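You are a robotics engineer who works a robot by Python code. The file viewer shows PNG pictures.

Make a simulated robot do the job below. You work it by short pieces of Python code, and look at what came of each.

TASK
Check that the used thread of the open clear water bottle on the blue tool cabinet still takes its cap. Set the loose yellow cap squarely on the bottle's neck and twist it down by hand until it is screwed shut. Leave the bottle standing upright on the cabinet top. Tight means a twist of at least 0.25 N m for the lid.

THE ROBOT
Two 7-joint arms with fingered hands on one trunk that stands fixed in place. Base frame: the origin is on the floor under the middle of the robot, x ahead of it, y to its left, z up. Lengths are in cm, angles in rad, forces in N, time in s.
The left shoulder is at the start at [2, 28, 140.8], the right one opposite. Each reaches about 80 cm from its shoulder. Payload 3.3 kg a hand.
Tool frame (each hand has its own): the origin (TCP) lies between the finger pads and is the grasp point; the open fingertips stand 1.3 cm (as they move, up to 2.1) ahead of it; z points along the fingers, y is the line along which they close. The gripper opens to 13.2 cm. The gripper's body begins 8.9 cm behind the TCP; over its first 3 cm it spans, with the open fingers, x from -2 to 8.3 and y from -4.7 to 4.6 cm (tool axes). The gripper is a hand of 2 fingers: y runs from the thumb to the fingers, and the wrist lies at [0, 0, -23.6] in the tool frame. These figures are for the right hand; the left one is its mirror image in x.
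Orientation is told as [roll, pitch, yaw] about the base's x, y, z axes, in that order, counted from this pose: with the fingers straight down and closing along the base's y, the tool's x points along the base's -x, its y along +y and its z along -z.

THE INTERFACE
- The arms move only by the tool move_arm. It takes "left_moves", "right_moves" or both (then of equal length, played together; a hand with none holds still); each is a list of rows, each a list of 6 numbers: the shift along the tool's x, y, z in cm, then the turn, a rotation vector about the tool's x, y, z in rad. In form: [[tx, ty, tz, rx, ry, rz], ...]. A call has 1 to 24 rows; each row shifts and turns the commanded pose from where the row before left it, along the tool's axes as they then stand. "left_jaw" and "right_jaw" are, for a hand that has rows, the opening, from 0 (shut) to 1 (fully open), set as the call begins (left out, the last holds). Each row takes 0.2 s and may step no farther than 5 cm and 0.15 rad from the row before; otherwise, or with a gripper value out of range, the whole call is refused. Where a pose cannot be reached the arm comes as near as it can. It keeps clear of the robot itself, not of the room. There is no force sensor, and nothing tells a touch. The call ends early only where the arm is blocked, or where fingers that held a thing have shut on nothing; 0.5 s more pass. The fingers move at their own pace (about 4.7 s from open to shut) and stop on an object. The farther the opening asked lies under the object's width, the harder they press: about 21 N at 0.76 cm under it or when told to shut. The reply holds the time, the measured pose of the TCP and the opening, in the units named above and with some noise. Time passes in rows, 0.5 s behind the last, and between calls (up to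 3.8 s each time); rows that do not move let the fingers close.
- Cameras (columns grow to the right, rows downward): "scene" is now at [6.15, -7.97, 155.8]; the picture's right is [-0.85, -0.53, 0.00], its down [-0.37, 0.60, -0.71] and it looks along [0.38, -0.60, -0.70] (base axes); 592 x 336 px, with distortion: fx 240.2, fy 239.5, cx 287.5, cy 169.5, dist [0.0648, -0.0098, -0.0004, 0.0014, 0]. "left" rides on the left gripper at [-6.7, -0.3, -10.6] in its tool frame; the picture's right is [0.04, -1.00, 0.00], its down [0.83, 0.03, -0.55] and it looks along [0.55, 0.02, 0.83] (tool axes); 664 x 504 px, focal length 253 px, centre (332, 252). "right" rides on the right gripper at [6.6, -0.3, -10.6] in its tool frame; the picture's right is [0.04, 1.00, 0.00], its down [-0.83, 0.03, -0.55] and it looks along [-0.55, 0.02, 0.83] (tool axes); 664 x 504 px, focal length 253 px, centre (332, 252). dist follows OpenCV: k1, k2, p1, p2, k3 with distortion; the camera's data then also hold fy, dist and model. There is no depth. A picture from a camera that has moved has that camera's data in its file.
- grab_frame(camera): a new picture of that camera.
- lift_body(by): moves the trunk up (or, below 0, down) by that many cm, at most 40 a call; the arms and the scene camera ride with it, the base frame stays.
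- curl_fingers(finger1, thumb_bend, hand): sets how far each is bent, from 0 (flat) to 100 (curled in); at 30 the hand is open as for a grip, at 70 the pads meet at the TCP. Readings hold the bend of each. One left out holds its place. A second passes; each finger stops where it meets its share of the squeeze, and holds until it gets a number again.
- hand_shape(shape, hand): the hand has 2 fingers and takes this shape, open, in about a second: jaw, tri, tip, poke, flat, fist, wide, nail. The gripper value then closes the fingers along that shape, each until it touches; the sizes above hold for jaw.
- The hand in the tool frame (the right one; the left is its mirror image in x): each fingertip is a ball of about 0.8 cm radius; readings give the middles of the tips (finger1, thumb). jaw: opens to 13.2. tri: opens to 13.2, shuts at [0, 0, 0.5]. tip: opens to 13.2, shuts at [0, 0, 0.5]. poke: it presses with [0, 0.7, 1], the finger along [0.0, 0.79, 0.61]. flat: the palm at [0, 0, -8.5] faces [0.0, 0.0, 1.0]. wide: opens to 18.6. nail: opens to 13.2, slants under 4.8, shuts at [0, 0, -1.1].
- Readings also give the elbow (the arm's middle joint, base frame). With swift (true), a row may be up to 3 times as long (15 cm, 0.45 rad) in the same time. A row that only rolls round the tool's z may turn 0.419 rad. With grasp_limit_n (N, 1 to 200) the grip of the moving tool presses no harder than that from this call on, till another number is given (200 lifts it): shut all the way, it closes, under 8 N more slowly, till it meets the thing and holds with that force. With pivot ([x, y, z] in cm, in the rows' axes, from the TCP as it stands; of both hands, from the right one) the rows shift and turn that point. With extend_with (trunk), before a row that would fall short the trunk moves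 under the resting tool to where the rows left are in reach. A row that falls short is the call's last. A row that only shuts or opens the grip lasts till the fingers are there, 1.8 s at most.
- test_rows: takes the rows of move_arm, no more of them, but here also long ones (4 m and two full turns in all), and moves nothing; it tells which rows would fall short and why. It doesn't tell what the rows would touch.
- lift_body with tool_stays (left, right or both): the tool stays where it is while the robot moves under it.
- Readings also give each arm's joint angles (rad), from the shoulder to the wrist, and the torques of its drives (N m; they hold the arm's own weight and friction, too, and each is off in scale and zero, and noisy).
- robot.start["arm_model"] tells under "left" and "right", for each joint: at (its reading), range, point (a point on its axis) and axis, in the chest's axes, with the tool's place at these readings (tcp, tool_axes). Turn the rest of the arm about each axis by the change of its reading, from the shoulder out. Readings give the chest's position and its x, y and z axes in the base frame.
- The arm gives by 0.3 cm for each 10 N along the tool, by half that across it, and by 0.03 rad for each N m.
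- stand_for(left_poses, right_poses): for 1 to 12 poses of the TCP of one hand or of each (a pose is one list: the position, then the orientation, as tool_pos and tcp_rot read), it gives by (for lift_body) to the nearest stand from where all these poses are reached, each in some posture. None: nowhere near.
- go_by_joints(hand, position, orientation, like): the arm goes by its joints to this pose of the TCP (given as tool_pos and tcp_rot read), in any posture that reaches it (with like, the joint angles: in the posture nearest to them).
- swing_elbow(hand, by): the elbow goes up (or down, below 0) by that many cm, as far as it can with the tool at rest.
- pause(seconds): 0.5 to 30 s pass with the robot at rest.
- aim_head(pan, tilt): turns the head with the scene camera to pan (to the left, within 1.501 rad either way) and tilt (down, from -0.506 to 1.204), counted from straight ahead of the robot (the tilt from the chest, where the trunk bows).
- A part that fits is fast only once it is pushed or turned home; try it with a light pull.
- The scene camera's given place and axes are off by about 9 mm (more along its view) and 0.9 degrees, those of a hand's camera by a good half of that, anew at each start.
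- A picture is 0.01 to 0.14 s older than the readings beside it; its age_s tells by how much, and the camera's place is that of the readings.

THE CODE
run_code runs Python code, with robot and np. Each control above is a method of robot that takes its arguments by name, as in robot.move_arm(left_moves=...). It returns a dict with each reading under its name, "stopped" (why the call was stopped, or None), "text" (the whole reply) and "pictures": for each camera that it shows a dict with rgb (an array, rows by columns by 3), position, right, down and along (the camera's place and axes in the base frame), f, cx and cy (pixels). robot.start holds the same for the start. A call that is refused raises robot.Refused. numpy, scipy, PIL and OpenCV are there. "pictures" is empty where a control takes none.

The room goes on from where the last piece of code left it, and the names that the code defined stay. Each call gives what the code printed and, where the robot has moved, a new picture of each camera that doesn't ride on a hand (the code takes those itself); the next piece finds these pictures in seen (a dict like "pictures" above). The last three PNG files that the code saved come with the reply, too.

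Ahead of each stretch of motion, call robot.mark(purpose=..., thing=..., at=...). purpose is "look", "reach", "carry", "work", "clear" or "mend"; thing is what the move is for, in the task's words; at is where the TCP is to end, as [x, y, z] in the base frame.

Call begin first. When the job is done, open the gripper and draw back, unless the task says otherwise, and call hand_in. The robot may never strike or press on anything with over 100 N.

Request:
begin()

```text
The code runs in /workdir/runs/start0.
t: 0.0
left_tool_pos: [28.2, -3.17, 140.03]
left_tcp_rot: [0.001, 0.001, 0.0]
left_width: 13.19
left_shape: jaw
left_bend: [30.0, 30.0]
left_fingertips: [[0.05, 7.38, 0.52], [-0.04, -7.46, 0.53]]
left_joint angles: [2.81, -0.29, -2.077, 1.335, -0.731, 1.337, -1.206]
left_joint torques: [6.87, 7.48, 0.61, -3.9, -0.06, -0.07, 0.04]
left_elbow: [12.06, 17.33, 165.93]
right_tool_pos: [21.41, -27.3, 135.63]
right_tcp_rot: [0.003, -0.003, 0.0]
right_width: 13.2
right_shape: jaw
right_bend: [30.0, 30.0]
right_fingertips: [[0.06, 7.46, 0.53], [-0.04, -7.55, 0.45]]
right_joint angles: [-0.122, 2.438, 1.005, 2.347, -1.164, 1.059, 1.553]
right_joint torques: [4.21, 4.54, 2.86, -4.29, 0.06, -0.03, 0.05]
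right_elbow: [6.12, -45.01, 164.06]
trunk travel left (down, up): [-68.9, 7.2]
chest position: [0.29, -0.22, 140.65]
chest axes: [[1.0, 0.0004, -0.0028], [-0.0004, 1.0, 0.0018], [0.0028, -0.0018, 1.0]]
head pan, tilt: [-1.012, 0.777]
at 0 s; pictures: scene
```

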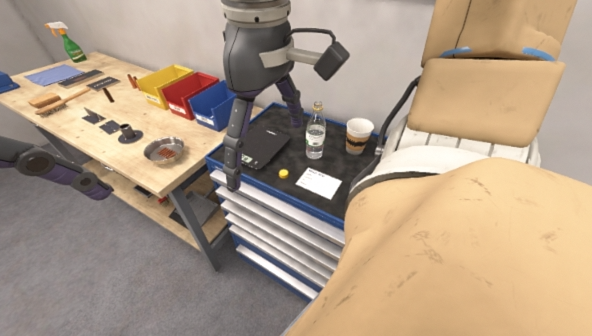

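```python
import numpy as np, cv2, json
from PIL import Image
s=robot.start
print(s.keys())
print(s['arm_model'])
P0={}
for c in ['scene','left','right']:
    r=robot.grab_frame(camera=c)
    p=r['pictures'][c]; P0[c]=p
    print(c,{k:v for k,v in p.items() if k!='rgb'})
    im=Image.fromarray(p['rgb'])
    if c=='scene':
        im=im.crop((200,70,420,240)).resize((1320,1020),Image.BICUBIC)
    else:
        im=im.resize((1328,1008),Image.BICUBIC)
    im.save(c+'.png')
```

```text
dict_keys(['stopped', 'text', 't', 'left_tool_pos', 'left_tcp_rot', 'left_width', 'left_shape', 'left_bend', 'left_fingertips', 'left_joint angles', 'left_joint torques', 'left_elbow', 'right_tool_pos', 'right_tcp_rot', 'right_width', 'right_shape', 'right_bend', 'right_fingertips', 'right_joint angles', 'right_joint torques', 'right_elbow', 'trunk travel left (down, up)', 'chest position', 'chest axes', 'head pan, tilt', 'pictures', 'arm_model'])
{'left': {'at': [2.80963, -0.29007, -2.07694, 1.33483, -0.73094, 1.3371, -1.20655], 'range': [[-1.15192, 2.96706], [-0.40143, 2.56563], [-2.56563, 2.56563], [0.03491, 2.51327], [-1.46608, 1.46608], [-2.00713, 2.00713], [-3.00197, 3.00197]], 'point': [[1.72, 21.66, 0.06], [1.72, 28.27, 0.04], [4.43, 25.78, 7.97], [11.83, 17.61, 25.35], [21.14, -0.08, 24.75], [27.58, -2.53, 23.14], [27.6, -2.55, 17.64]], 'axis': [[0.0, -1.0, 0.0018], [-0.9461, 0.0006, 0.324], [-0.3104, 0.2844, -0.9071], [0.8723, 0.4643, -0.153], [-0.2135, 0.0804, -0.9736], [0.3559, 0.9345, -0.0009], [-0.003, 0.0021, 1.0]], 'slides': [False, False, False, False, False, False, False], 'tcp': [27.65, -2.58, -0.5], 'tool_axes': [[-1.0, -0.0004, -0.003], [-0.0004, 1.0, -0.0021], [0.003, -0.0021, -1.0]]}, 'right': {'at': [-0.12165, 2.43875, 1.00479, 2.34729, -1.16413, 1.05994, 1.55369], 'range':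 [[-1.15192, 2.96706], [-0.40143, 2.56563], [-2.56563, 2.56563], [0.03491, 2.51327], [-1.46608, 1.46608], [-2.00713, 2.00713], [-3.00197, 3.00197]], 'point': [[1.72, -21.17, 0.13], [1.72, -27.78, 0.14], [2.52, -33.41, 6.77], [6.07, -44.74, 23.58], [14.61, -26.7, 22.26], [20.8, -26.81, 18.84], [20.84, -26.81, 13.34]], 'axis': [[0.0, -1.0, 0.0018], [-0.9928, 0.0002, 0.1194], [0.0911, -0.6451, 0.7586], [-0.7966, 0.4099, 0.4442], [0.4838, -0.0083, 0.8752], [0.0178, 0.9998, -0.0004], [0.0058, -0.0005, -1.0]], 'slides': [False, False, False, False, False, False, False], 'tcp': [20.94, -26.82, -4.79], 'tool_axes': [[-1.0, 0.0007, -0.0058], [0.0007, 1.0, -0.0005], [0.0058, -0.0005, -1.0]]}}
scene {'position': array([  6.15,  -7.97, 155.8 ]), 'right': array([-8.479e-01, -5.302e-01,  8.000e-04]), 'down': array([-0.3732,  0.5959, -0.7111]), 'along': array([ 0.3766, -0.6032, -0.7031]), 'f': 240.2, 'cx': 287.5, 'cy': 169.5, 'fy': 239.5, 'dist': array([ 0.0648, -0.0098, -0.0004,  0.0014,  0.    ]), 'model': 'radial', 'age_s': 0.047}
left {'position': array([ 34.86,  -3.4 , 150.49]), 'right': array([-3.990e-02, -9.992e-01, -7.000e-04]), 'down': array([-0.8318,  0.0329,  0.5541]), 'along': array([-0.5536,  0.0226, -0.8325]), 'f': 253.0, 'cx': 332.0, 'cy': 252.0, 'age_s': 0.028}
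right {'position': array([ 14.83, -27.53, 146.14]), 'right': array([-0.0415,  0.9992,  0.0037]), 'down': array([0.8318, 0.0325, 0.5541]), 'along': array([ 0.5535,  0.026 , -0.8324]), 'f': 253.0, 'cx': 332.0, 'cy': 252.0, 'age_s': 0.035}
at 0 s; pictures: scene.png, left.png, right.png
```

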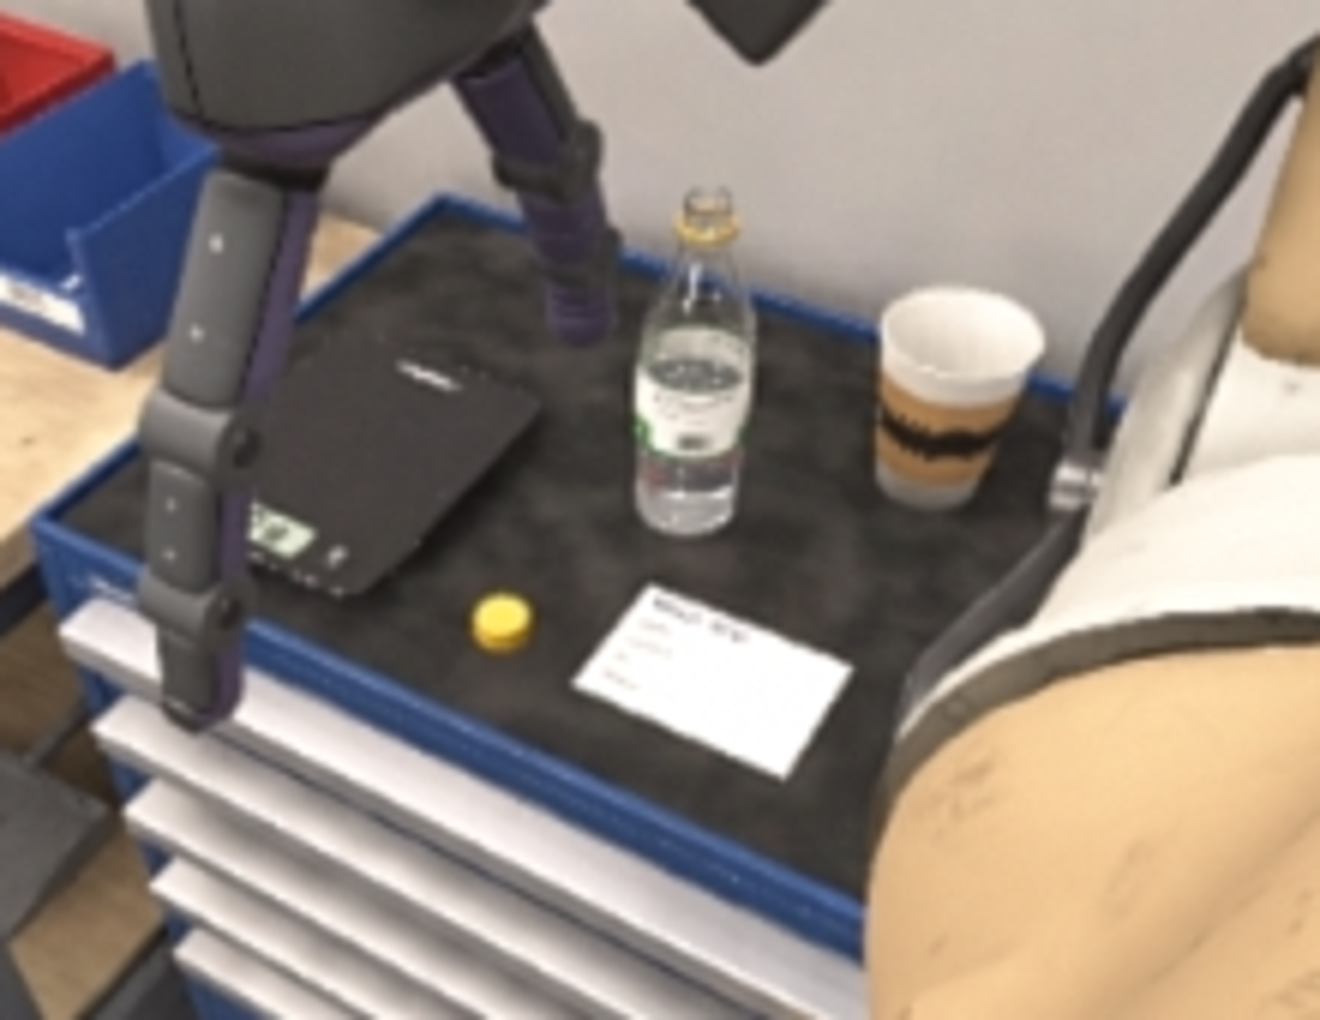

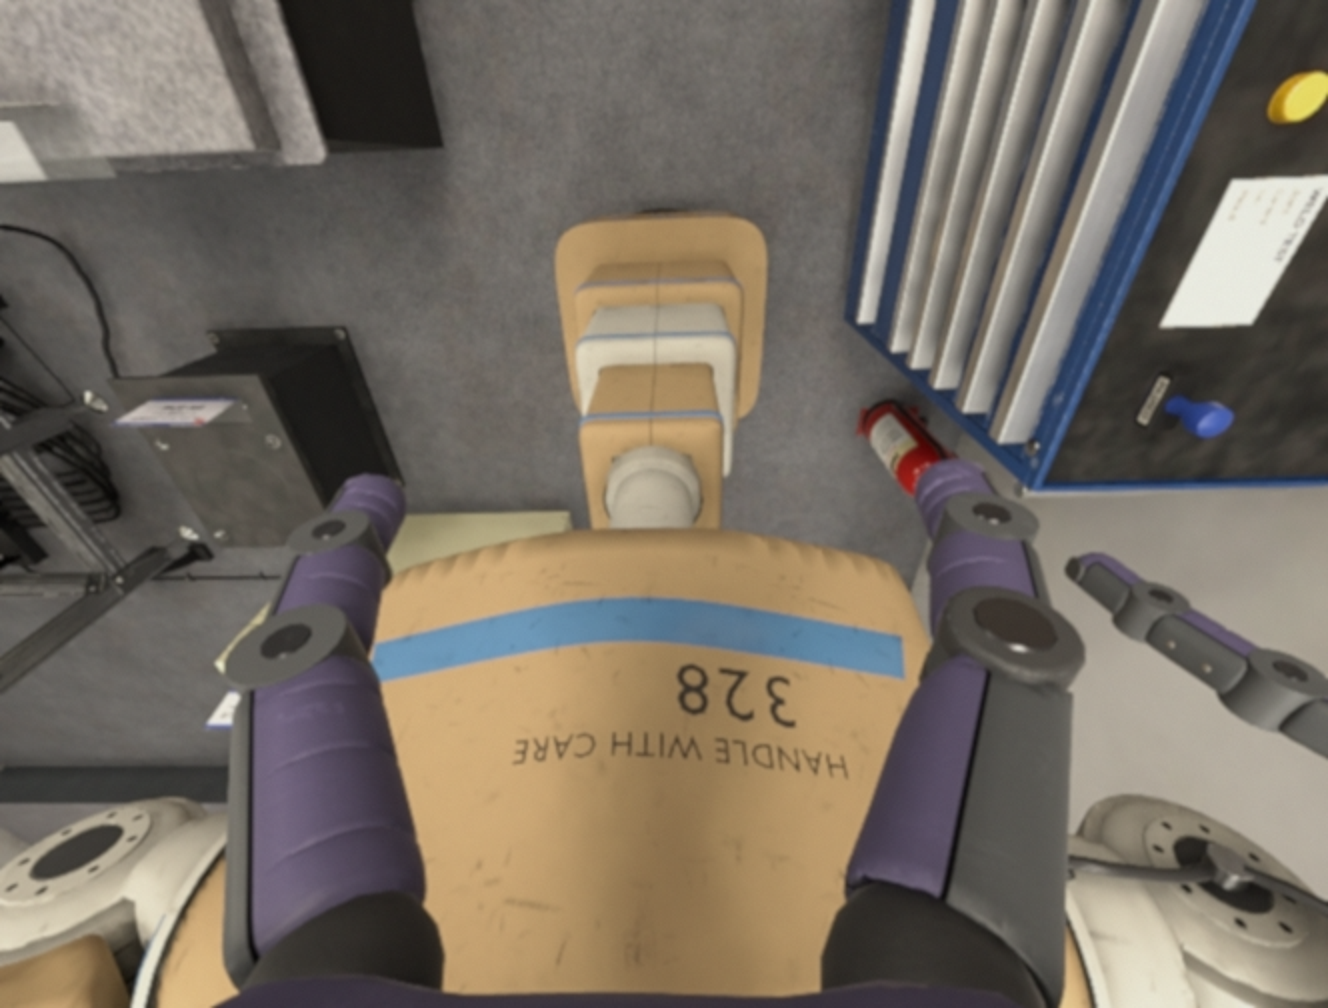

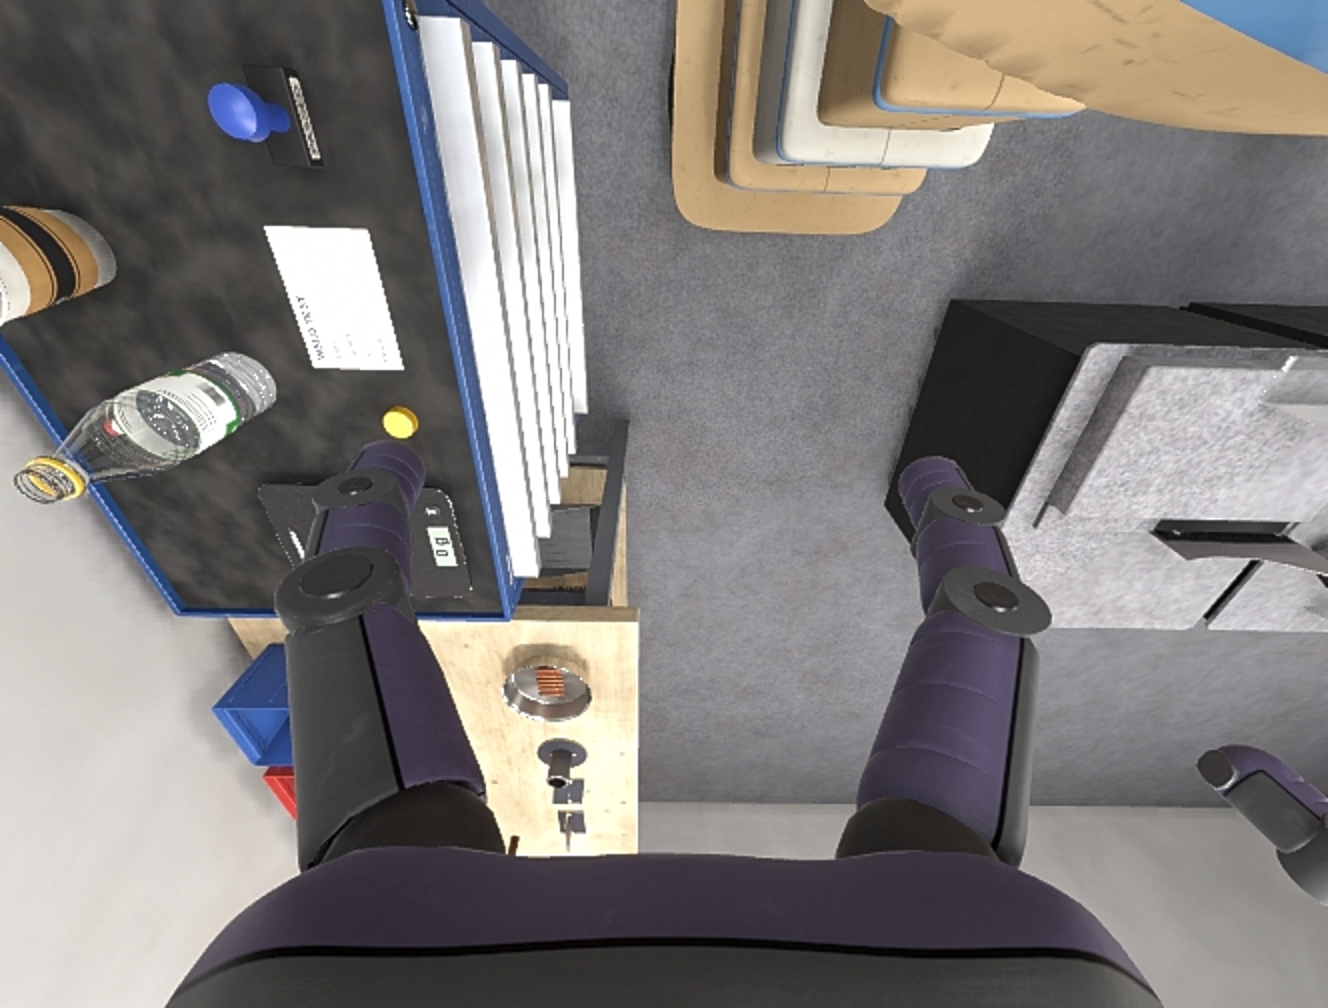

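```python
from scipy.spatial.transform import Rotation as Rot
from scipy.optimize import least_squares
def ray(p,u,v):
    if 'dist' in p:
        K=np.array([[p['f'],0,p['cx']],[0,p['fy'],p['cy']],[0,0,1]])
        x,y=cv2.undistortPoints(np.array([[[u,v]]],float),K,np.array(p['dist']))[0,0]
    else:
        x,y=(u-p['cx'])/p['f'],(v-p['cy'])/p['f']
    d=x*np.array(p['right'])+y*np.array(p['down'])+np.array(p['along'])
    return np.array(p['position'],float),d/np.linalg.norm(d)
def proj(p,X):
    X=np.atleast_2d(X)-p['position']
    c=np.stack([X@p['right'],X@p['down'],X@p['along']],1)
    if 'dist' in p:
        K=np.array([[p['f'],0,p['cx']],[0,p['fy'],p['cy']],[0,0,1]])
        return cv2.projectPoints(c,np.zeros(3),np.zeros(3),K,np.array(p['dist']))[0][:,0]
    return c[:,:2]/c[:,2:]*p['f']+[p['cx'],p['cy']]
def tri(rays):
    A=np.zeros((3,3));b=np.zeros(3)
    for o,d in rays:
        M=np.eye(3)-np.outer(d,d);A+=M;b+=M@o
    X=np.linalg.solve(A,b)
    return X.round(2),[round(float(np.linalg.norm(np.cross(X-o,d))),2) for o,d in rays]
def onz(p,u,v,z):
    o,d=ray(p,u,v);return (o+d*(z-o[2])/d[2]).round(2)
def S(u,v): return ray(P0['scene'],200+(u+.5)/6-.5,70+(v+.5)/6-.5)
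def Rr(u,v): return ray(P0['right'],(u+.5)/2-.5,(v+.5)/2-.5)
def Lr(u,v): return ray(P0['left'],(u+.5)/2-.5,(v+.5)/2-.5)
print('cap',tri([S(502,615),Rr(398,422),Lr(1304,96)]), tri([Rr(398,422),Lr(1304,96)]))
print('mouth',tri([S(708,197),Rr(40,484)]))
print('ring',tri([S(708,228),Rr(57,477)]))
print('card',tri([S(573,686),Rr(403,369),Lr(1231,180)]))
print('card',tri([S(786,777),Rr(368,230),Lr(1161,327)]))
print('card',tri([S(852,666),Rr(264,227),Lr(1251,323)]))
print('card',tri([S(650,585),Rr(315,367)]))
print('corner',tri([S(35,522),Rr(508,618)]))
print('corner',tri([S(442,195),Rr(178,614)]))
print('stamp',tri([Lr(1211,420),Rr(232,110)]))
def crop(p,box,k,name):
    im=Image.fromarray(p['rgb']).crop(box); im=im.resize((im.width*k,im.height*k),Image.BICUBIC); im.save(name)
crop(P0['right'],(0,150,230,280),6,'a.png')
```

```text
cap (array([ 37.2 , -53.89,  99.32]), [0.71, 0.67, 0.36]) (array([ 37.31, -53.33,  99.57]), [0.38, 0.38])
mouth (array([ 24.31, -47.98, 131.6 ]), [0.17, 0.17])
ring (array([ 26.55, -52.93, 127.39]), [0.32, 0.32])
card (array([ 31.78, -52.37,  98.35]), [0.68, 0.57, 0.24])
card (array([ 19.61, -52.1 ,  99.  ]), [0.89, 0.73, 0.17])
card (array([ 19.72, -60.5 ,  99.22]), [0.92, 0.78, 0.16])
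card (array([ 29.31, -55.95, 104.67]), [0.51, 0.51])
corner (array([ 61.14, -44.5 , 102.43]), [0.06, 0.06])
corner (array([ 52.53, -72.62, 111.51]), [0.2, 0.2])
stamp (array([ 12.9 , -54.48, 106.03]), [0.06, 0.06])
at 0 s; pictures: a.png
```

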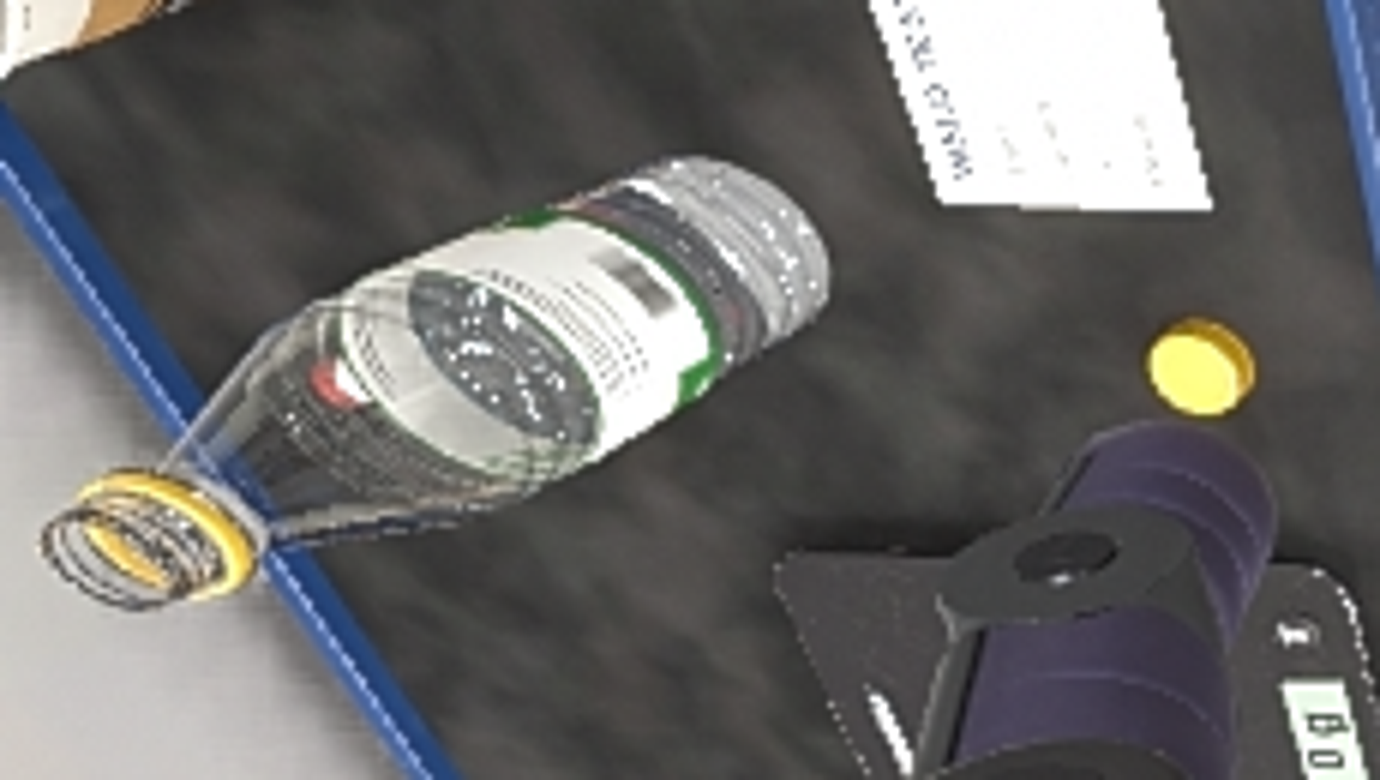

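```python
def hit(r,z): o,d=r; return (o+d*(z-o[2])/d[2]).round(2)
for a,b in [((403,369),(1231,180)),((368,230),(1161,327)),((264,227),(1251,323))]:
    print(tri([Rr(*a),Lr(*b)]))
z=98.5
print('base R',hit(ray(P0['right'],735/6,150+258/6),z),'S',hit(S(686,500),z))
print('card',[ (hit(S(*a),z),hit(Rr(*b),z)) for a,b in [((650,585),(315,367)),((852,666),(264,227))]])
for zz in [117,118,119,120,121,122,123]:
    print(zz,hit(S(708,197),zz),hit(ray(P0['right'],105/6,150+560/6),zz))
print('cup',hit(S(925,480),z),hit(Rr(75,255),z), hit(S(962,330),z+12))
print('scale',[hit(S(*a),z+2) for a in [(542,402),(365,590),(340,330)]],[hit(Rr(*a),z+2) for a in [(258,485),(445,489),(472,594)]])
print('cab',[hit(S(*a),z+1) for a in [(35,522),(442,195),(1120,403),(865,920)]],[hit(Rr(*a),z+1) for a in [(508,618),(178,614),(385,0)]],hit(Lr(1035,487),z+1))
```

```text
(array([ 31.93, -51.7 ,  98.87]), [0.2, 0.2])
(array([ 20.02, -51.07,  99.91]), [0.05, 0.05])
(array([ 20.14, -59.15, 100.25]), [0.09, 0.09])
base R [ 34.28 -67.48  98.5 ] S [ 33.26 -69.54  98.5 ]
card [(array([ 31.54, -61.84,  98.5 ]), array([ 32.05, -60.06,  98.5 ])), (array([ 19.34, -62.07,  98.5 ]), array([ 20.27, -60.26,  98.5 ]))]
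117 [ 34.96 -72.1  117.  ] [ 34.46 -68.97 117.  ]
118 [ 34.22 -70.45 118.  ] [ 33.79 -67.55 118.  ]
119 [ 33.47 -68.79 119.  ] [ 33.11 -66.12 119.  ]
120 [ 32.73 -67.14 120.  ] [ 32.44 -64.7  120.  ]
121 [ 31.99 -65.49 121.  ] [ 31.76 -63.28 121.  ]
122 [ 31.25 -63.84 122.  ] [ 31.09 -61.86 122.  ]
123 [ 30.5  -62.18 123.  ] [ 30.42 -60.44 123.  ]
cup [ 21.73 -78.93  98.5 ] [ 23.06 -77.07  98.5 ] [ 21.45 -77.21 110.5 ]
scale [array([ 44.45, -71.01, 100.5 ]), array([ 43.73, -51.31, 100.5 ]), array([ 60.1 , -70.59, 100.5 ])] [array([ 44.38, -68.97, 100.5 ]), array([ 44.11, -49.44, 100.5 ]), array([ 59.27, -49.14, 100.5 ])]
cab [array([ 64.08, -46.47,  99.5 ]), array([ 65.48, -90.48,  99.5 ]), array([ 13.85, -91.35,  99.5 ]), array([ 12.49, -46.86,  99.5 ])] [array([ 64.34, -45.66,  99.5 ]), array([ 65.21, -87.95,  99.5 ]), array([  6.32, -46.31,  99.5 ])] [  1.71 -45.89  99.5 ]
at 0 s; pictures: none, as the robot has not moved
```

```python
R0=np.array([[-1,0,0],[0,1,0],[0,0,-1.]])
def Rof(rpy): return Rot.from_euler('xyz',rpy).as_matrix()@R0
def rpyof(R): return Rot.from_matrix(R@R0.T).as_euler('xyz')
AM=s['arm_model']
def fk(hand,q,st):
    m=AM[hand];R=np.eye(3);t=np.zeros(3);pts=[];axs=[]
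    for i in range(7):
        a=np.array(m['axis'][i]);a/=np.linalg.norm(a);p=np.array(m['point'][i])
        pts.append(R@p+t);axs.append(R@a)
        Ri=Rot.from_rotvec(a*(q[i]-m['at'][i])).as_matrix()
        t=R@(p-Ri@p)+t;R=R@Ri
    C=np.array(st['chest axes']).T;c=np.array(st['chest position'])
    return C@(R@m['tcp']+t)+c, C@R@np.array(m['tool_axes']).T, np.array(pts)@C.T+c, np.array(axs)@C.T
print(fk('right',s['right_joint angles'],s)[:2])
def side(az,pitch=0):
    z=np.array([np.cos(az)*np.cos(pitch),np.sin(az)*np.cos(pitch),-np.sin(pitch)]);y=np.array([np.sin(az),-np.cos(az),0]);x=np.cross(y,z)
    return np.stack([x,y,z],1)
for pos in [[34,-67.5,107],[30,-51,107],[20,-50,107],[35,-35,112],[38,-25,112]]:
    R=side(-1.25)
    if R[2,0]>0: R=R@np.diag([-1,-1,1])
    try: print(pos,robot.stand_for(left_poses=[pos+list(rpyof(R))])['text'])
    except Exception as e: print(e)
def ik(hand,pos,R,q0,st,w=0.3):
    m=AM[hand];lo,hi=np.array(m['range']).T
    def f(q):
        p,Rq,_,_=fk(hand,q,st)
        return np.r_[p-pos,30*Rot.from_matrix(Rq@R.T).as_rotvec(),w*(q-q0)[:6]]
    r=least_squares(f,np.clip(q0,lo+1e-3,hi-1e-3),bounds=(lo,hi));return r.x,np.linalg.norm(r.fun[:6])
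q=np.array(s['right_joint angles'])
for pos in [[29,-40,125],[37.3,-53.3,112],[37.3,-53.3,101],[37,-55,122],[34,-67.5,119]]:
    q,e=ik('right',np.array(pos),Rof([0,0,0]),q,s);print(pos,q.round(2),round(e,2),fk('right',q,s)[2][3].round(1))
print(robot.stand_for(right_poses=[[37.3,-53.3,101,0,0,3],[34,-67.5,119,0,0,3],[34,-67.5,125,0,0,0]])['text'])
r=robot.grab_frame(camera='scene');print(r['text'],r.keys())
```

```text
(array([ 21.2541302 , -27.01124803, 135.7557059 ]), array([[-1.00001358e+00, -4.42194523e-04,  3.84529053e-03],
       [-4.25266204e-04,  9.99999241e-01,  2.34395620e-03],
       [-3.84524525e-03,  2.33708284e-03, -1.00001235e+00]]))
solution.py:74: UserWarning: Gimbal lock detected. Setting third angle to zero since it is not possible to uniquely determine all angles.
[34, -67.5, 107] by: None
[30, -51, 107] by: None
[20, -50, 107] by: None
[35, -35, 112] by: None
[38, -25, 112] by: -20.0
[29, -40, 125] [-0.35  2.21  0.56  2.15 -1.31  0.56  0.95] 0.0 [ 10.7 -50.4 157.4]
[37.3, -53.3, 112] [-0.89  2.2   0.41  1.45 -1.03  0.44  0.41] 0.01 [ 17.8 -50.8 150. ]
[37.3, -53.3, 101] [-1.15  2.43 -0.02  1.42 -0.27  0.45  0.78] 0.34 [ 23.3 -47.  147.1]
[37, -55, 122] [-0.57  2.57 -0.24  1.49 -0.5   0.85  0.64] 0.0 [ 17.3 -44.4 159.6]
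[34, -67.5, 119] [-0.78  2.36 -0.36  1.05 -0.45  1.03  0.36] 0.01 [ 17.9 -49.2 153.1]
by: 0.0
taken dict_keys(['stopped', 'text', 'taken', 'pictures'])
at 0 s; pictures: scene
```

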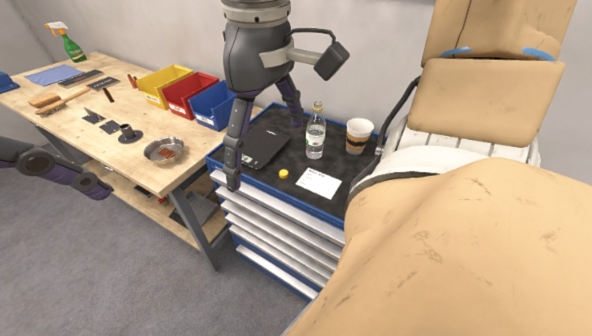

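```python
cmd={'right':[np.array(s['right_tool_pos']),Rof(s['right_tcp_rot'])],'left':[np.array(s['left_tool_pos']),Rof(s['left_tcp_rot'])]}
def rows_of(start,poses):
    p,R=start;rows=[]
    for p1,R1 in poses:
        rows.append([float(v) for v in np.r_[R.T@(p1-p),Rot.from_matrix(R.T@R1).as_rotvec()]]);p,R=np.array(p1,float),R1
    return rows
def ease(n,a=0.5):
    t=np.arange(1,n+1)/n
    return (1-a)*t+a*(0.5-0.5*np.cos(np.pi*t))
def line(start,p1,R1,n,a=0.7,ctrl=None):
    p,R=start;rv=Rot.from_matrix(R1@R.T).as_rotvec();p1=np.array(p1,float)
    c=(p+p1)/2 if ctrl is None else np.array(ctrl,float)
    return [((1-t)**2*p+2*t*(1-t)*c+t*t*p1,Rot.from_rotvec(rv*t).as_matrix()@R) for t in ease(n,a)]
Y=lambda y:Rof([0,0,y])
ps=line(cmd['right'],[37.3,-53.3,119],Y(2.9),6,0)
ps+=line(ps[-1],[37.3,-53.3,101],Y(2.9),3,0)
ps+=line(ps[-1],[37,-55,123],Y(2.9),3,0)
ps+=line(ps[-1],[34,-67.5,124],Y(2.9),2,0)
ps+=line(ps[-1],[34,-67.5,119],Y(2.9),1,0)
for y in [1.9,.9,-.1,-1.1,-1.6,-2.0,-2.3,-2.6]: ps+=[(ps[-1][0],Y(y))]
print(robot.test_rows(right_moves=rows_of(cmd['right'],ps))['text'])
```

```text
every row is in reach
right fingertips at the last pose, as now bent (base frame): [[37.7, -73.7, 118.7], [30.1, -61.0, 118.7]]
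at 0 s; pictures: scene
```

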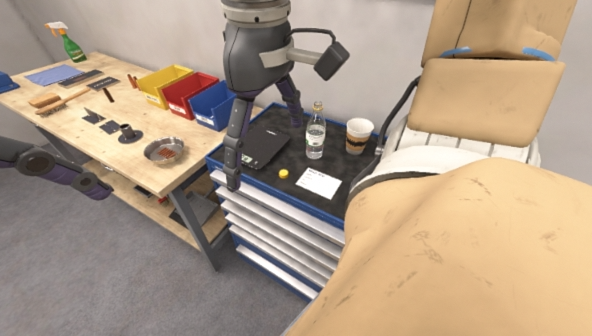

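```python
LOG=[];PICS=[]
def go(poses,hand='right',**kw):
    rows=rows_of(cmd[hand],poses)
    r=robot.move_arm(**{hand+'_moves':rows},**kw)
    cmd[hand]=[np.array(poses[-1][0],float),poses[-1][1]]
    LOG.append(r)
    print('stopped',r['stopped'],'t',r['t'],'cmd',cmd[hand][0].round(2),rpyof(cmd[hand][1]).round(3))
    for k in ['tool_pos','tcp_rot','width','fingertips','joint angles','joint torques','elbow']: print(' ',k,r[hand+'_'+k])
    if r['stopped']: print(r['text'])
    return r
def snap(r,cam='right',name=None,k=2):
    p=robot.grab_frame(camera=cam)['pictures'][cam];p['r']=r;PICS.append(p)
    crop(p,(0,0,p['rgb'].shape[1],p['rgb'].shape[0]),k,name or cam+'.png');print('pic',len(PICS)-1,p['position'],p['along']);return p
robot.mark(purpose='reach',thing='loose yellow cap',at=[37.3,-53.3,101])
r=go(line(cmd['right'],[37.3,-53.3,119],Y(2.9),24,0.35,ctrl=[35,-49,130]),right_jaw=0.45)
print(r['text'],r['pictures'].keys())
p1=snap(r)
```

```text
stopped None t 6.0 cmd [ 37.3 -53.3 119. ] [0.  0.  2.9]
  tool_pos [37.3, -53.12, 119.26]
  tcp_rot [0.001, -0.004, 2.894]
  width 5.89
  fingertips [[0.04, 3.85, 0.48], [0.04, -3.81, 0.45]]
  joint angles [-0.599, 2.41, 0.049, 1.543, -0.841, 0.679, -2.361]
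  joint torques [9.68, 8.94, 3.33, -3.66, 0.08, 0.04, 0.06]
  elbow [16.48, -47.45, 157.11]
t: 6.0
left_tool_pos: [28.22, -3.2, 140.03]
left_tcp_rot: [0.001, 0.003, 0.0]
left_width: 13.19
left_shape: jaw
left_bend: [30.0, 30.0]
left_fingertips: [[0.05, 7.38, 0.52], [-0.04, -7.46, 0.53]]
left_joint angles: [2.812, -0.286, -2.075, 1.34, -0.733, 1.335, -1.206]
left_joint torques: [6.87, 7.43, 0.61, -3.97, -0.08, -0.06, 0.02]
left_elbow: [12.09, 17.3, 165.81]
right_tool_pos: [37.3, -53.12, 119.26]
right_tcp_rot: [0.001, -0.004, 2.894]
right_width: 5.89
right_shape: jaw
right_bend: [52.0, 52.0]
right_fingertips: [[0.04, 3.85, 0.48], [0.04, -3.81, 0.45]]
right_joint angles: [-0.599, 2.41, 0.049, 1.543, -0.841, 0.679, -2.361]
right_joint torques: [9.68, 8.94, 3.33, -3.66, 0.08, 0.04, 0.06]
right_elbow: [16.48, -47.45, 157.11]
right joints allow a turn about the tool's z of: [5.585, -0.698]
trunk travel left (down, up): [-68.9, 7.2]
chest position: [0.52, -0.29, 140.69]
chest axes: [[1.0, 0.0, -0.0036], [0.0, 1.0, 0.0025], [0.0036, -0.0025, 1.0]]
head pan, tilt: [-1.012, 0.777] dict_keys([])
pic 0 [ 43.73 -54.36 129.82] [-0.5442  0.1149 -0.831 ]
at 6 s; pictures: scene, right.png
```

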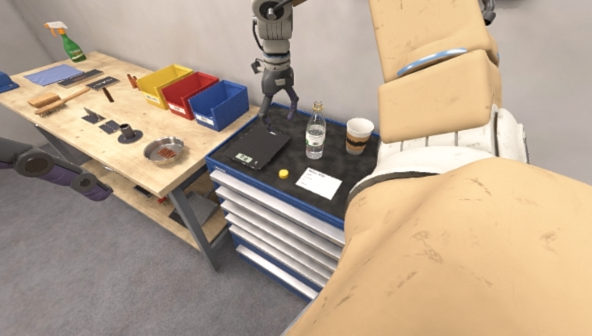

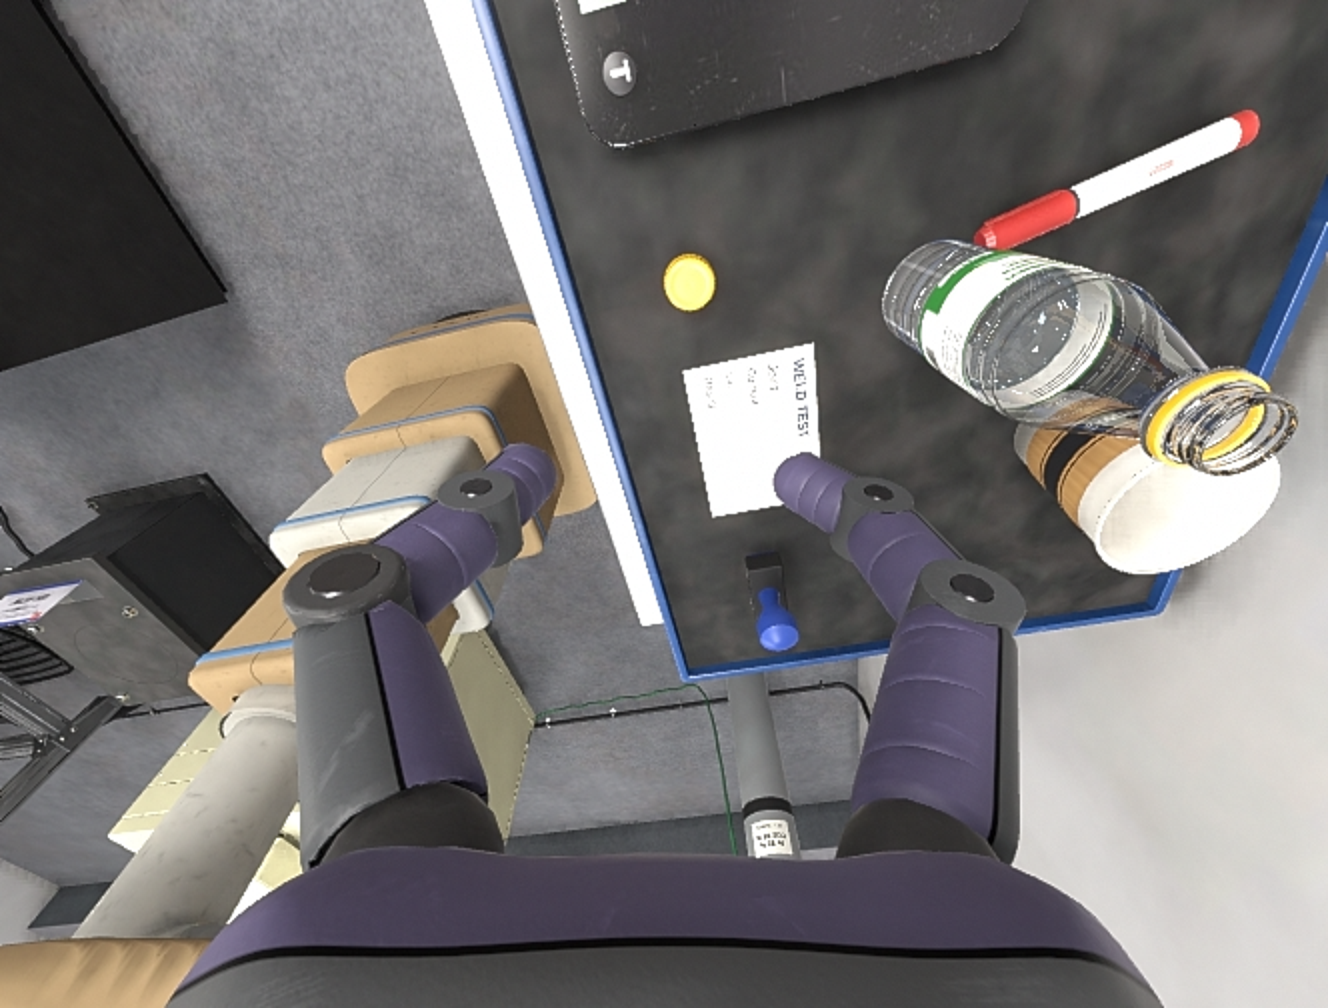

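```python
def H(p,u,v): return ray(p,(u+.5)/2-.5,(v+.5)/2-.5)
for n,a,b in [('card',(403,369),(683,370)),('card',(368,230),(712,516)),('card',(315,367),(813,344)),('cap',(398,424),(689,285)),('mouth',(35,487),(1248,433)),('ring',(55,478),(1208,418))]:
    print(n,tri([Rr(*a),H(p1,*b)]))
crop(p1,(320,110,430,270),7,'a.png')
crop(p1,(430,105,664,255),6,'b.png')
crop(p1,(200,205,480,300),5,'c.png')
```

```text
card (array([ 32.48, -53.  ,  96.47]), [0.28, 0.28])
card (array([ 20.23, -53.05,  96.48]), [0.28, 0.28])
card (array([ 32.55, -61.53,  96.79]), [0.3, 0.3])
cap (array([ 37.9 , -54.32,  97.72]), [0.31, 0.31])
mouth (array([ 34.39, -68.88, 117.08]), [0.0, 0.0])
ring (array([ 34.38, -68.75, 115.94]), [0.05, 0.05])
at 6 s; pictures: a.png, b.png, c.png
```

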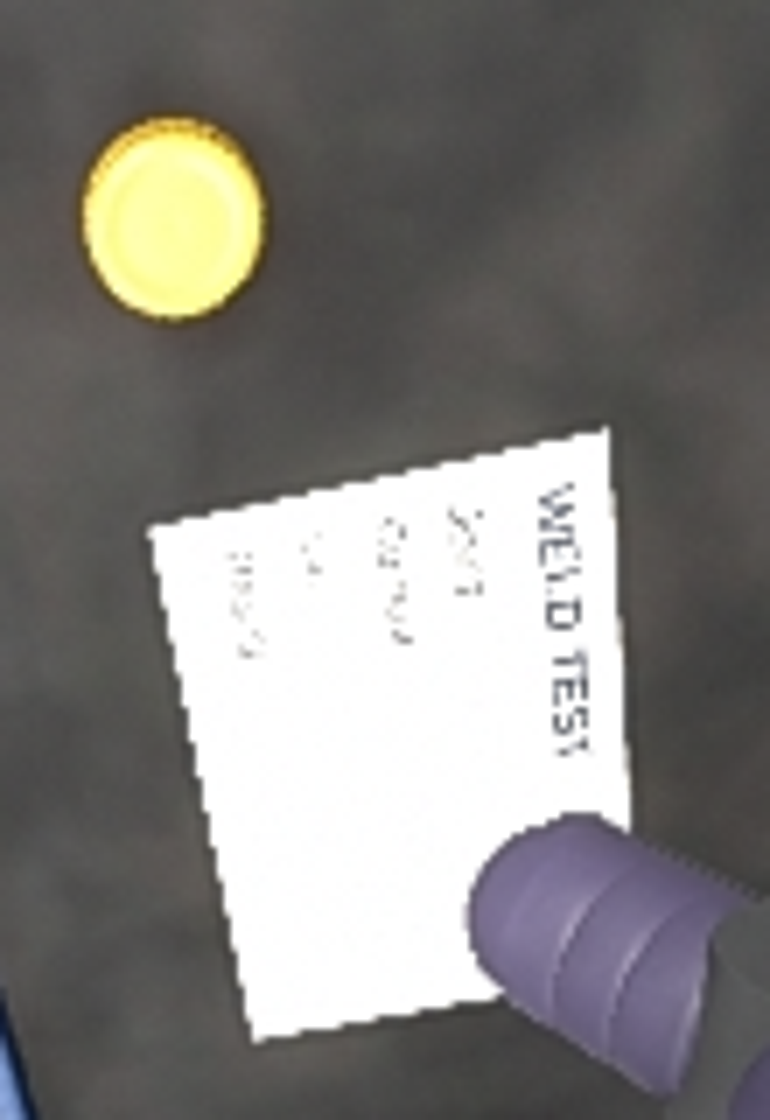

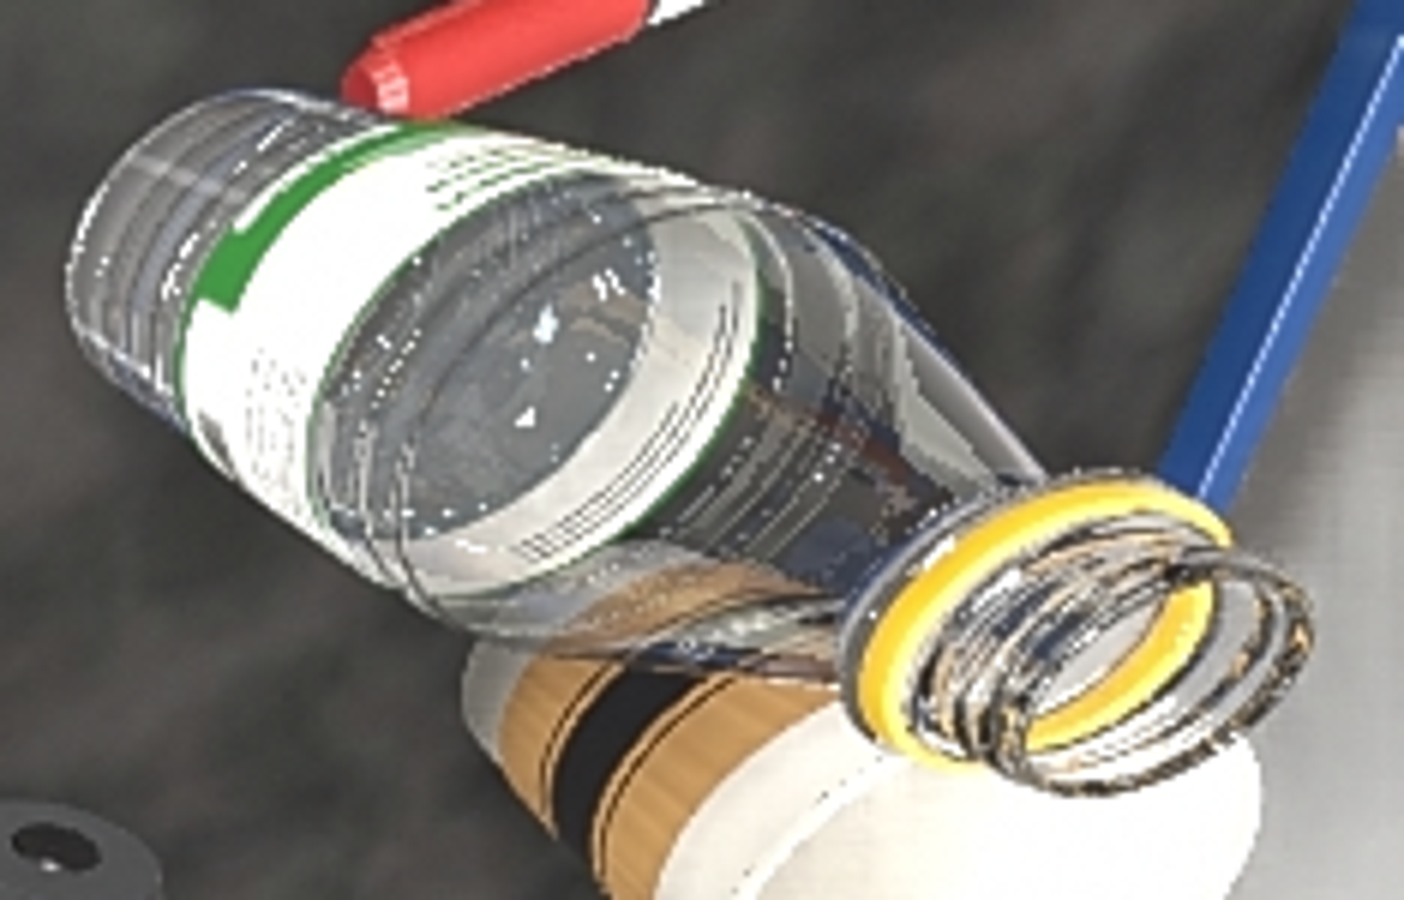

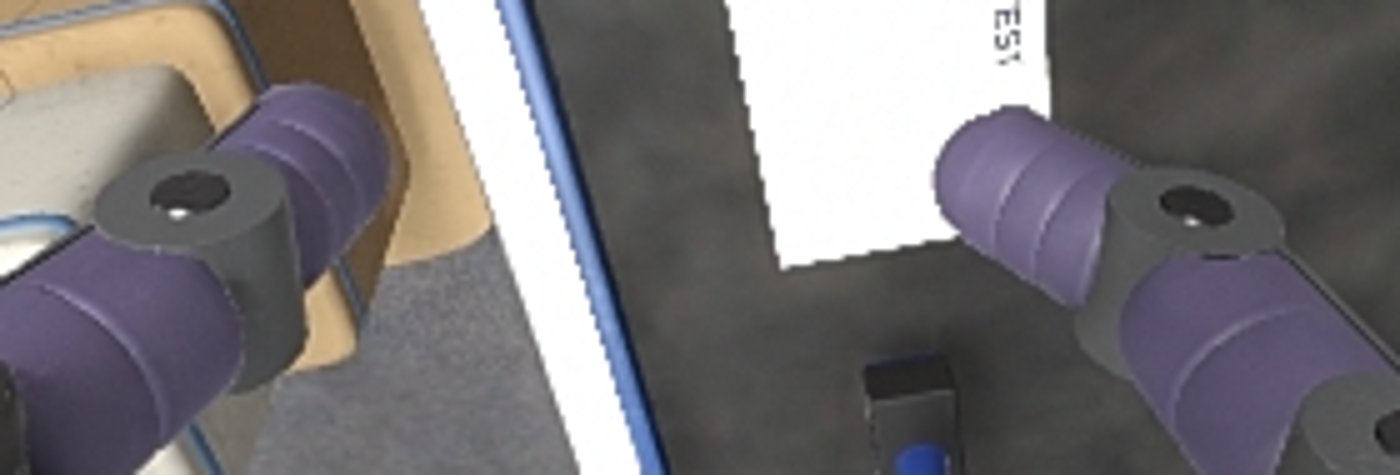

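```python
def corr(p,e):
    # e: translation in camera axes (cm), rotvec in camera axes
    C=np.stack([p['right'],p['down'],p['along']],1);U,_,V=np.linalg.svd(C);C=U@V
    C2=C@Rot.from_rotvec(e[3:6]).as_matrix()
    q=dict(p);q['position']=p['position']+C@e[:3];q['right'],q['down'],q['along']=C2.T
    return q
h2=lambda u,v:((u+.5)/2-.5,(v+.5)/2-.5)
s6=lambda u,v:(200+(u+.5)/6-.5,70+(v+.5)/6-.5)
def cz(box,k): return lambda u,v:(box[0]+(u+.5)/k-.5,box[1]+(v+.5)/k-.5)
ca=cz((320,110),7);cb=cz((430,105),6);c0=cz((0,150),6)
V={'S':(P0['scene'],'s'),'L':(P0['left'],'l'),'R0':(P0['right'],'r'),'R1':(p1,'r')}
OBS={
'c1':{'S':s6(573,686),'R0':c0(1214,211),'L':h2(1231,180),'R1':ca(147,526)},
'c2':{'S':s6(786,777),'R0':h2(368,230),'L':h2(1161,327),'R1':ca(254,1043)},
'c3':{'S':s6(852,666),'R0':h2(264,227),'L':h2(1251,323)},
'c4':{'S':s6(650,585),'R0':c0(943,203),'R1':ca(609,427)},
'cap':{'S':s6(502,614),'R0':c0(1196,374),'L':h2(1306,95),'R1':ca(173,227)},
'mouth':{'S':s6(708,197),'R0':c0(107,560),'R1':cb(1160,672)},
'stamp':{'L':h2(1211,420),'R0':h2(232,110),'R1':h2(778,634)},
'k1':{'L':h2(1030,489),'R1':h2(686,679)},
'k2':{'S':s6(35,522),'R0':h2(508,618)},
'k3':{'S':s6(442,195),'R0':h2(178,614)},
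}
# camera in the tool frame
def intool(p,r):
    R=Rof(r['right_tcp_rot']);q=dict(p);q['position']=R.T@(p['position']-r['right_tool_pos'])
    for k in ['right','down','along']: q[k]=R.T@p[k]
    return q
CT=intool(P0['right'],s);print({k:CT[k] for k in ['position','right','down','along']})
CT1=intool(p1,p1['r']);print({k:CT1[k] for k in ['position','right','down','along']})
TIPS=[([0,7.46,.5],h2(899,487)),([0,-7.55,.5],h2(425,468)),([0,3.85,.47],(386.3,240.5)),([0,-3.81,.47],(277.9,237.5)),([0,3.85,.47],(402,225.6)),([0,-3.81,.47],(261.5,221.3))]
def BA(usetips=True,flat=('c1','c2','c3','c4')):
    names=list(OBS);vs=list(V)
    X0=np.concatenate([tri([ray(V[v][0],*uv) for v,uv in OBS[n].items()])[0] for n in names])
    sig={'s':[.7,.7,1.3,.012,.012,.012],'l':[.4,.4,.8,.007,.007,.007],'r':[.4,.4,.8,.007,.007,.007]}
    def unpack(x):
        E={k:x[6*i:6*i+6] for i,k in enumerate('slr')};D=x[18:18+6*len(vs)].reshape(-1,6);X=x[18+6*len(vs):].reshape(-1,3);return E,D,X
    def f(x):
        E,D,X=unpack(x);res=[E[k]/sig[k] for k in E]+[(D/[.05,.05,.05,.002,.002,.002]).ravel()]
        cams={v:corr(V[v][0],E[V[v][1]]+D[i]) for i,v in enumerate(vs)}
        for n,Xn in zip(names,X):
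            for v,uv in OBS[n].items(): res.append((proj(cams[v],Xn)[0]-uv)/(1.5 if n in('stamp','k1','k2','k3') else .5))
        zs=np.array([X[names.index(n),2] for n in flat]);res.append((zs-zs.mean())/.03)
        if usetips:
            c=corr(CT,E['r'])
            for T,uv in TIPS:
                o,d=ray(c,*uv);res.append([(np.linalg.norm(np.cross(T-o,d))-.85)/.12])
        return np.concatenate(res)
    o=least_squares(f,np.r_[np.zeros(18+6*len(vs)),X0],x_scale='jac')
    E,D,X=unpack(o.x);sd=unpack(np.sqrt(np.diag(np.linalg.inv(o.jac.T@o.jac))))
    print('cost',2*o.cost,len(o.fun)-len(o.x))
    for k in E: print(k,E[k].round(3),sd[0][k].round(3))
    for n,Xn,sn in zip(names,X,sd[2]): print(n,Xn.round(2),sn.round(2))
    if usetips: print(o.fun[-len(TIPS):].round(2))
    return E,dict(zip(names,X))
BA(False);E,X=BA(True)
```

```text
{'position': array([  6.54844044,  -0.19840993, -10.53033529]), 'right': array([ 4.14887133e-02,  9.99206977e-01, -8.26870449e-04]), 'down': array([-0.83345855,  0.03415466, -0.55150213]), 'along': array([-0.55100031,  0.02349772,  0.834131  ])}
{'position': array([  6.49551396,  -0.36303214, -10.586435  ]), 'right': array([0.03981818, 0.99931524, 0.00114004]), 'down': array([-0.83267244,  0.0338895 , -0.55274013]), 'along': array([-0.55243492,  0.02113812,  0.83323795])}
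cost 18.012210931833422 34
s [-0.15   0.352 -0.363 -0.005 -0.007  0.013] [0.533 0.552 0.589 0.007 0.007 0.007]
l [-0.022 -0.314  0.529  0.001 -0.    -0.008] [0.327 0.337 0.515 0.005 0.005 0.005]
r [ 1.190e-01  2.230e-01 -1.046e+00  5.000e-03 -2.000e-03  1.000e-03] [0.255 0.301 0.412 0.004 0.004 0.005]
c1 [ 32.43 -53.23  96.31] [0.13 0.17 0.54]
c2 [ 19.75 -53.38  96.33] [0.14 0.18 0.54]
c3 [ 19.87 -62.4   96.32] [0.17 0.25 0.54]
c4 [ 32.53 -62.34  96.32] [0.16 0.23 0.54]
cap [ 38.07 -54.76  97.52] [0.14 0.18 0.54]
mouth [ 34.23 -69.88 117.28] [0.2  0.34 0.47]
stamp [ 12.05 -57.09 102.93] [0.23 0.3  0.58]
k1 [  0.13 -47.35  96.48] [0.51 0.35 0.7 ]
k2 [ 66.1  -46.65  97.94] [2.75 1.32 2.72]
k3 [ 65.71 -89.61  99.09] [7.4  9.22 7.04]
cost 19.8099296873036 40
s [-0.135  0.326 -0.245 -0.005 -0.008  0.014] [0.531 0.538 0.47  0.007 0.007 0.006]
l [-0.002 -0.317  0.491  0.001  0.    -0.009] [0.31  0.327 0.422 0.005 0.005 0.005]
r [-1.130e-01  1.720e-01 -1.115e+00  3.000e-03  2.000e-03  1.000e-03] [0.089 0.101 0.161 0.003 0.003 0.005]
c1 [ 32.48 -53.16  96.44] [0.11 0.11 0.25]
c2 [ 19.82 -53.32  96.46] [0.12 0.13 0.25]
c3 [ 19.96 -62.29  96.45] [0.15 0.17 0.25]
c4 [ 32.59 -62.24  96.44] [0.14 0.14 0.25]
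cap [ 38.11 -54.67  97.64] [0.11 0.11 0.26]
mouth [ 34.26 -69.85 117.28] [0.17 0.19 0.18]
stamp [ 12.14 -57.01 103.07] [0.19 0.25 0.34]
k1 [  0.21 -47.32  96.63] [0.48 0.33 0.51]
k2 [ 65.91 -46.5   98.25] [2.68 1.27 2.59]
k3 [ 64.81 -88.28 100.01] [6.81 8.39 6.43]
[-0.12  0.68 -0.15 -0.18 -0.02 -0.33]
at 6 s; pictures: none, as the robot has not moved
```

```python
robot.mark(purpose='reach',thing='loose yellow cap',at=[38.1,-54.7,97.8])
r=go(line(cmd['right'],[38.1,-54.8,101.3],Y(2.9),9,0.8,ctrl=[38.1,-54.8,110]),right_jaw=0.38)
p2=snap(r)
print(r['chest position'],r['chest axes'])
crop(p2,(240,140,440,340),6,'a.png')
```

```text
stopped None t 8.3 cmd [ 38.1 -54.8 101.3] [0.  0.  2.9]
  tool_pos [37.99, -54.57, 101.86]
  tcp_rot [0.003, -0.005, 2.897]
  width 5.01
  fingertips [[0.04, 3.27, 0.55], [-0.02, -3.33, 0.56]]
  joint angles [-1.15, 2.471, -0.099, 1.375, -0.19, 0.517, -2.079]
  joint torques [11.89, 4.16, 0.92, -2.82, 0.1, -0.1, 0.01]
  elbow [23.77, -46.35, 147.48]
pic 1 [ 44.49 -55.86 112.32] [-0.5458  0.112  -0.8304]
[0.61, -0.34, 140.7] [[1.0, -0.0001, -0.0041], [0.0001, 1.0, 0.002], [0.0041, -0.002, 1.0]]
at 8 s; pictures: scene, right.png, a.png
```

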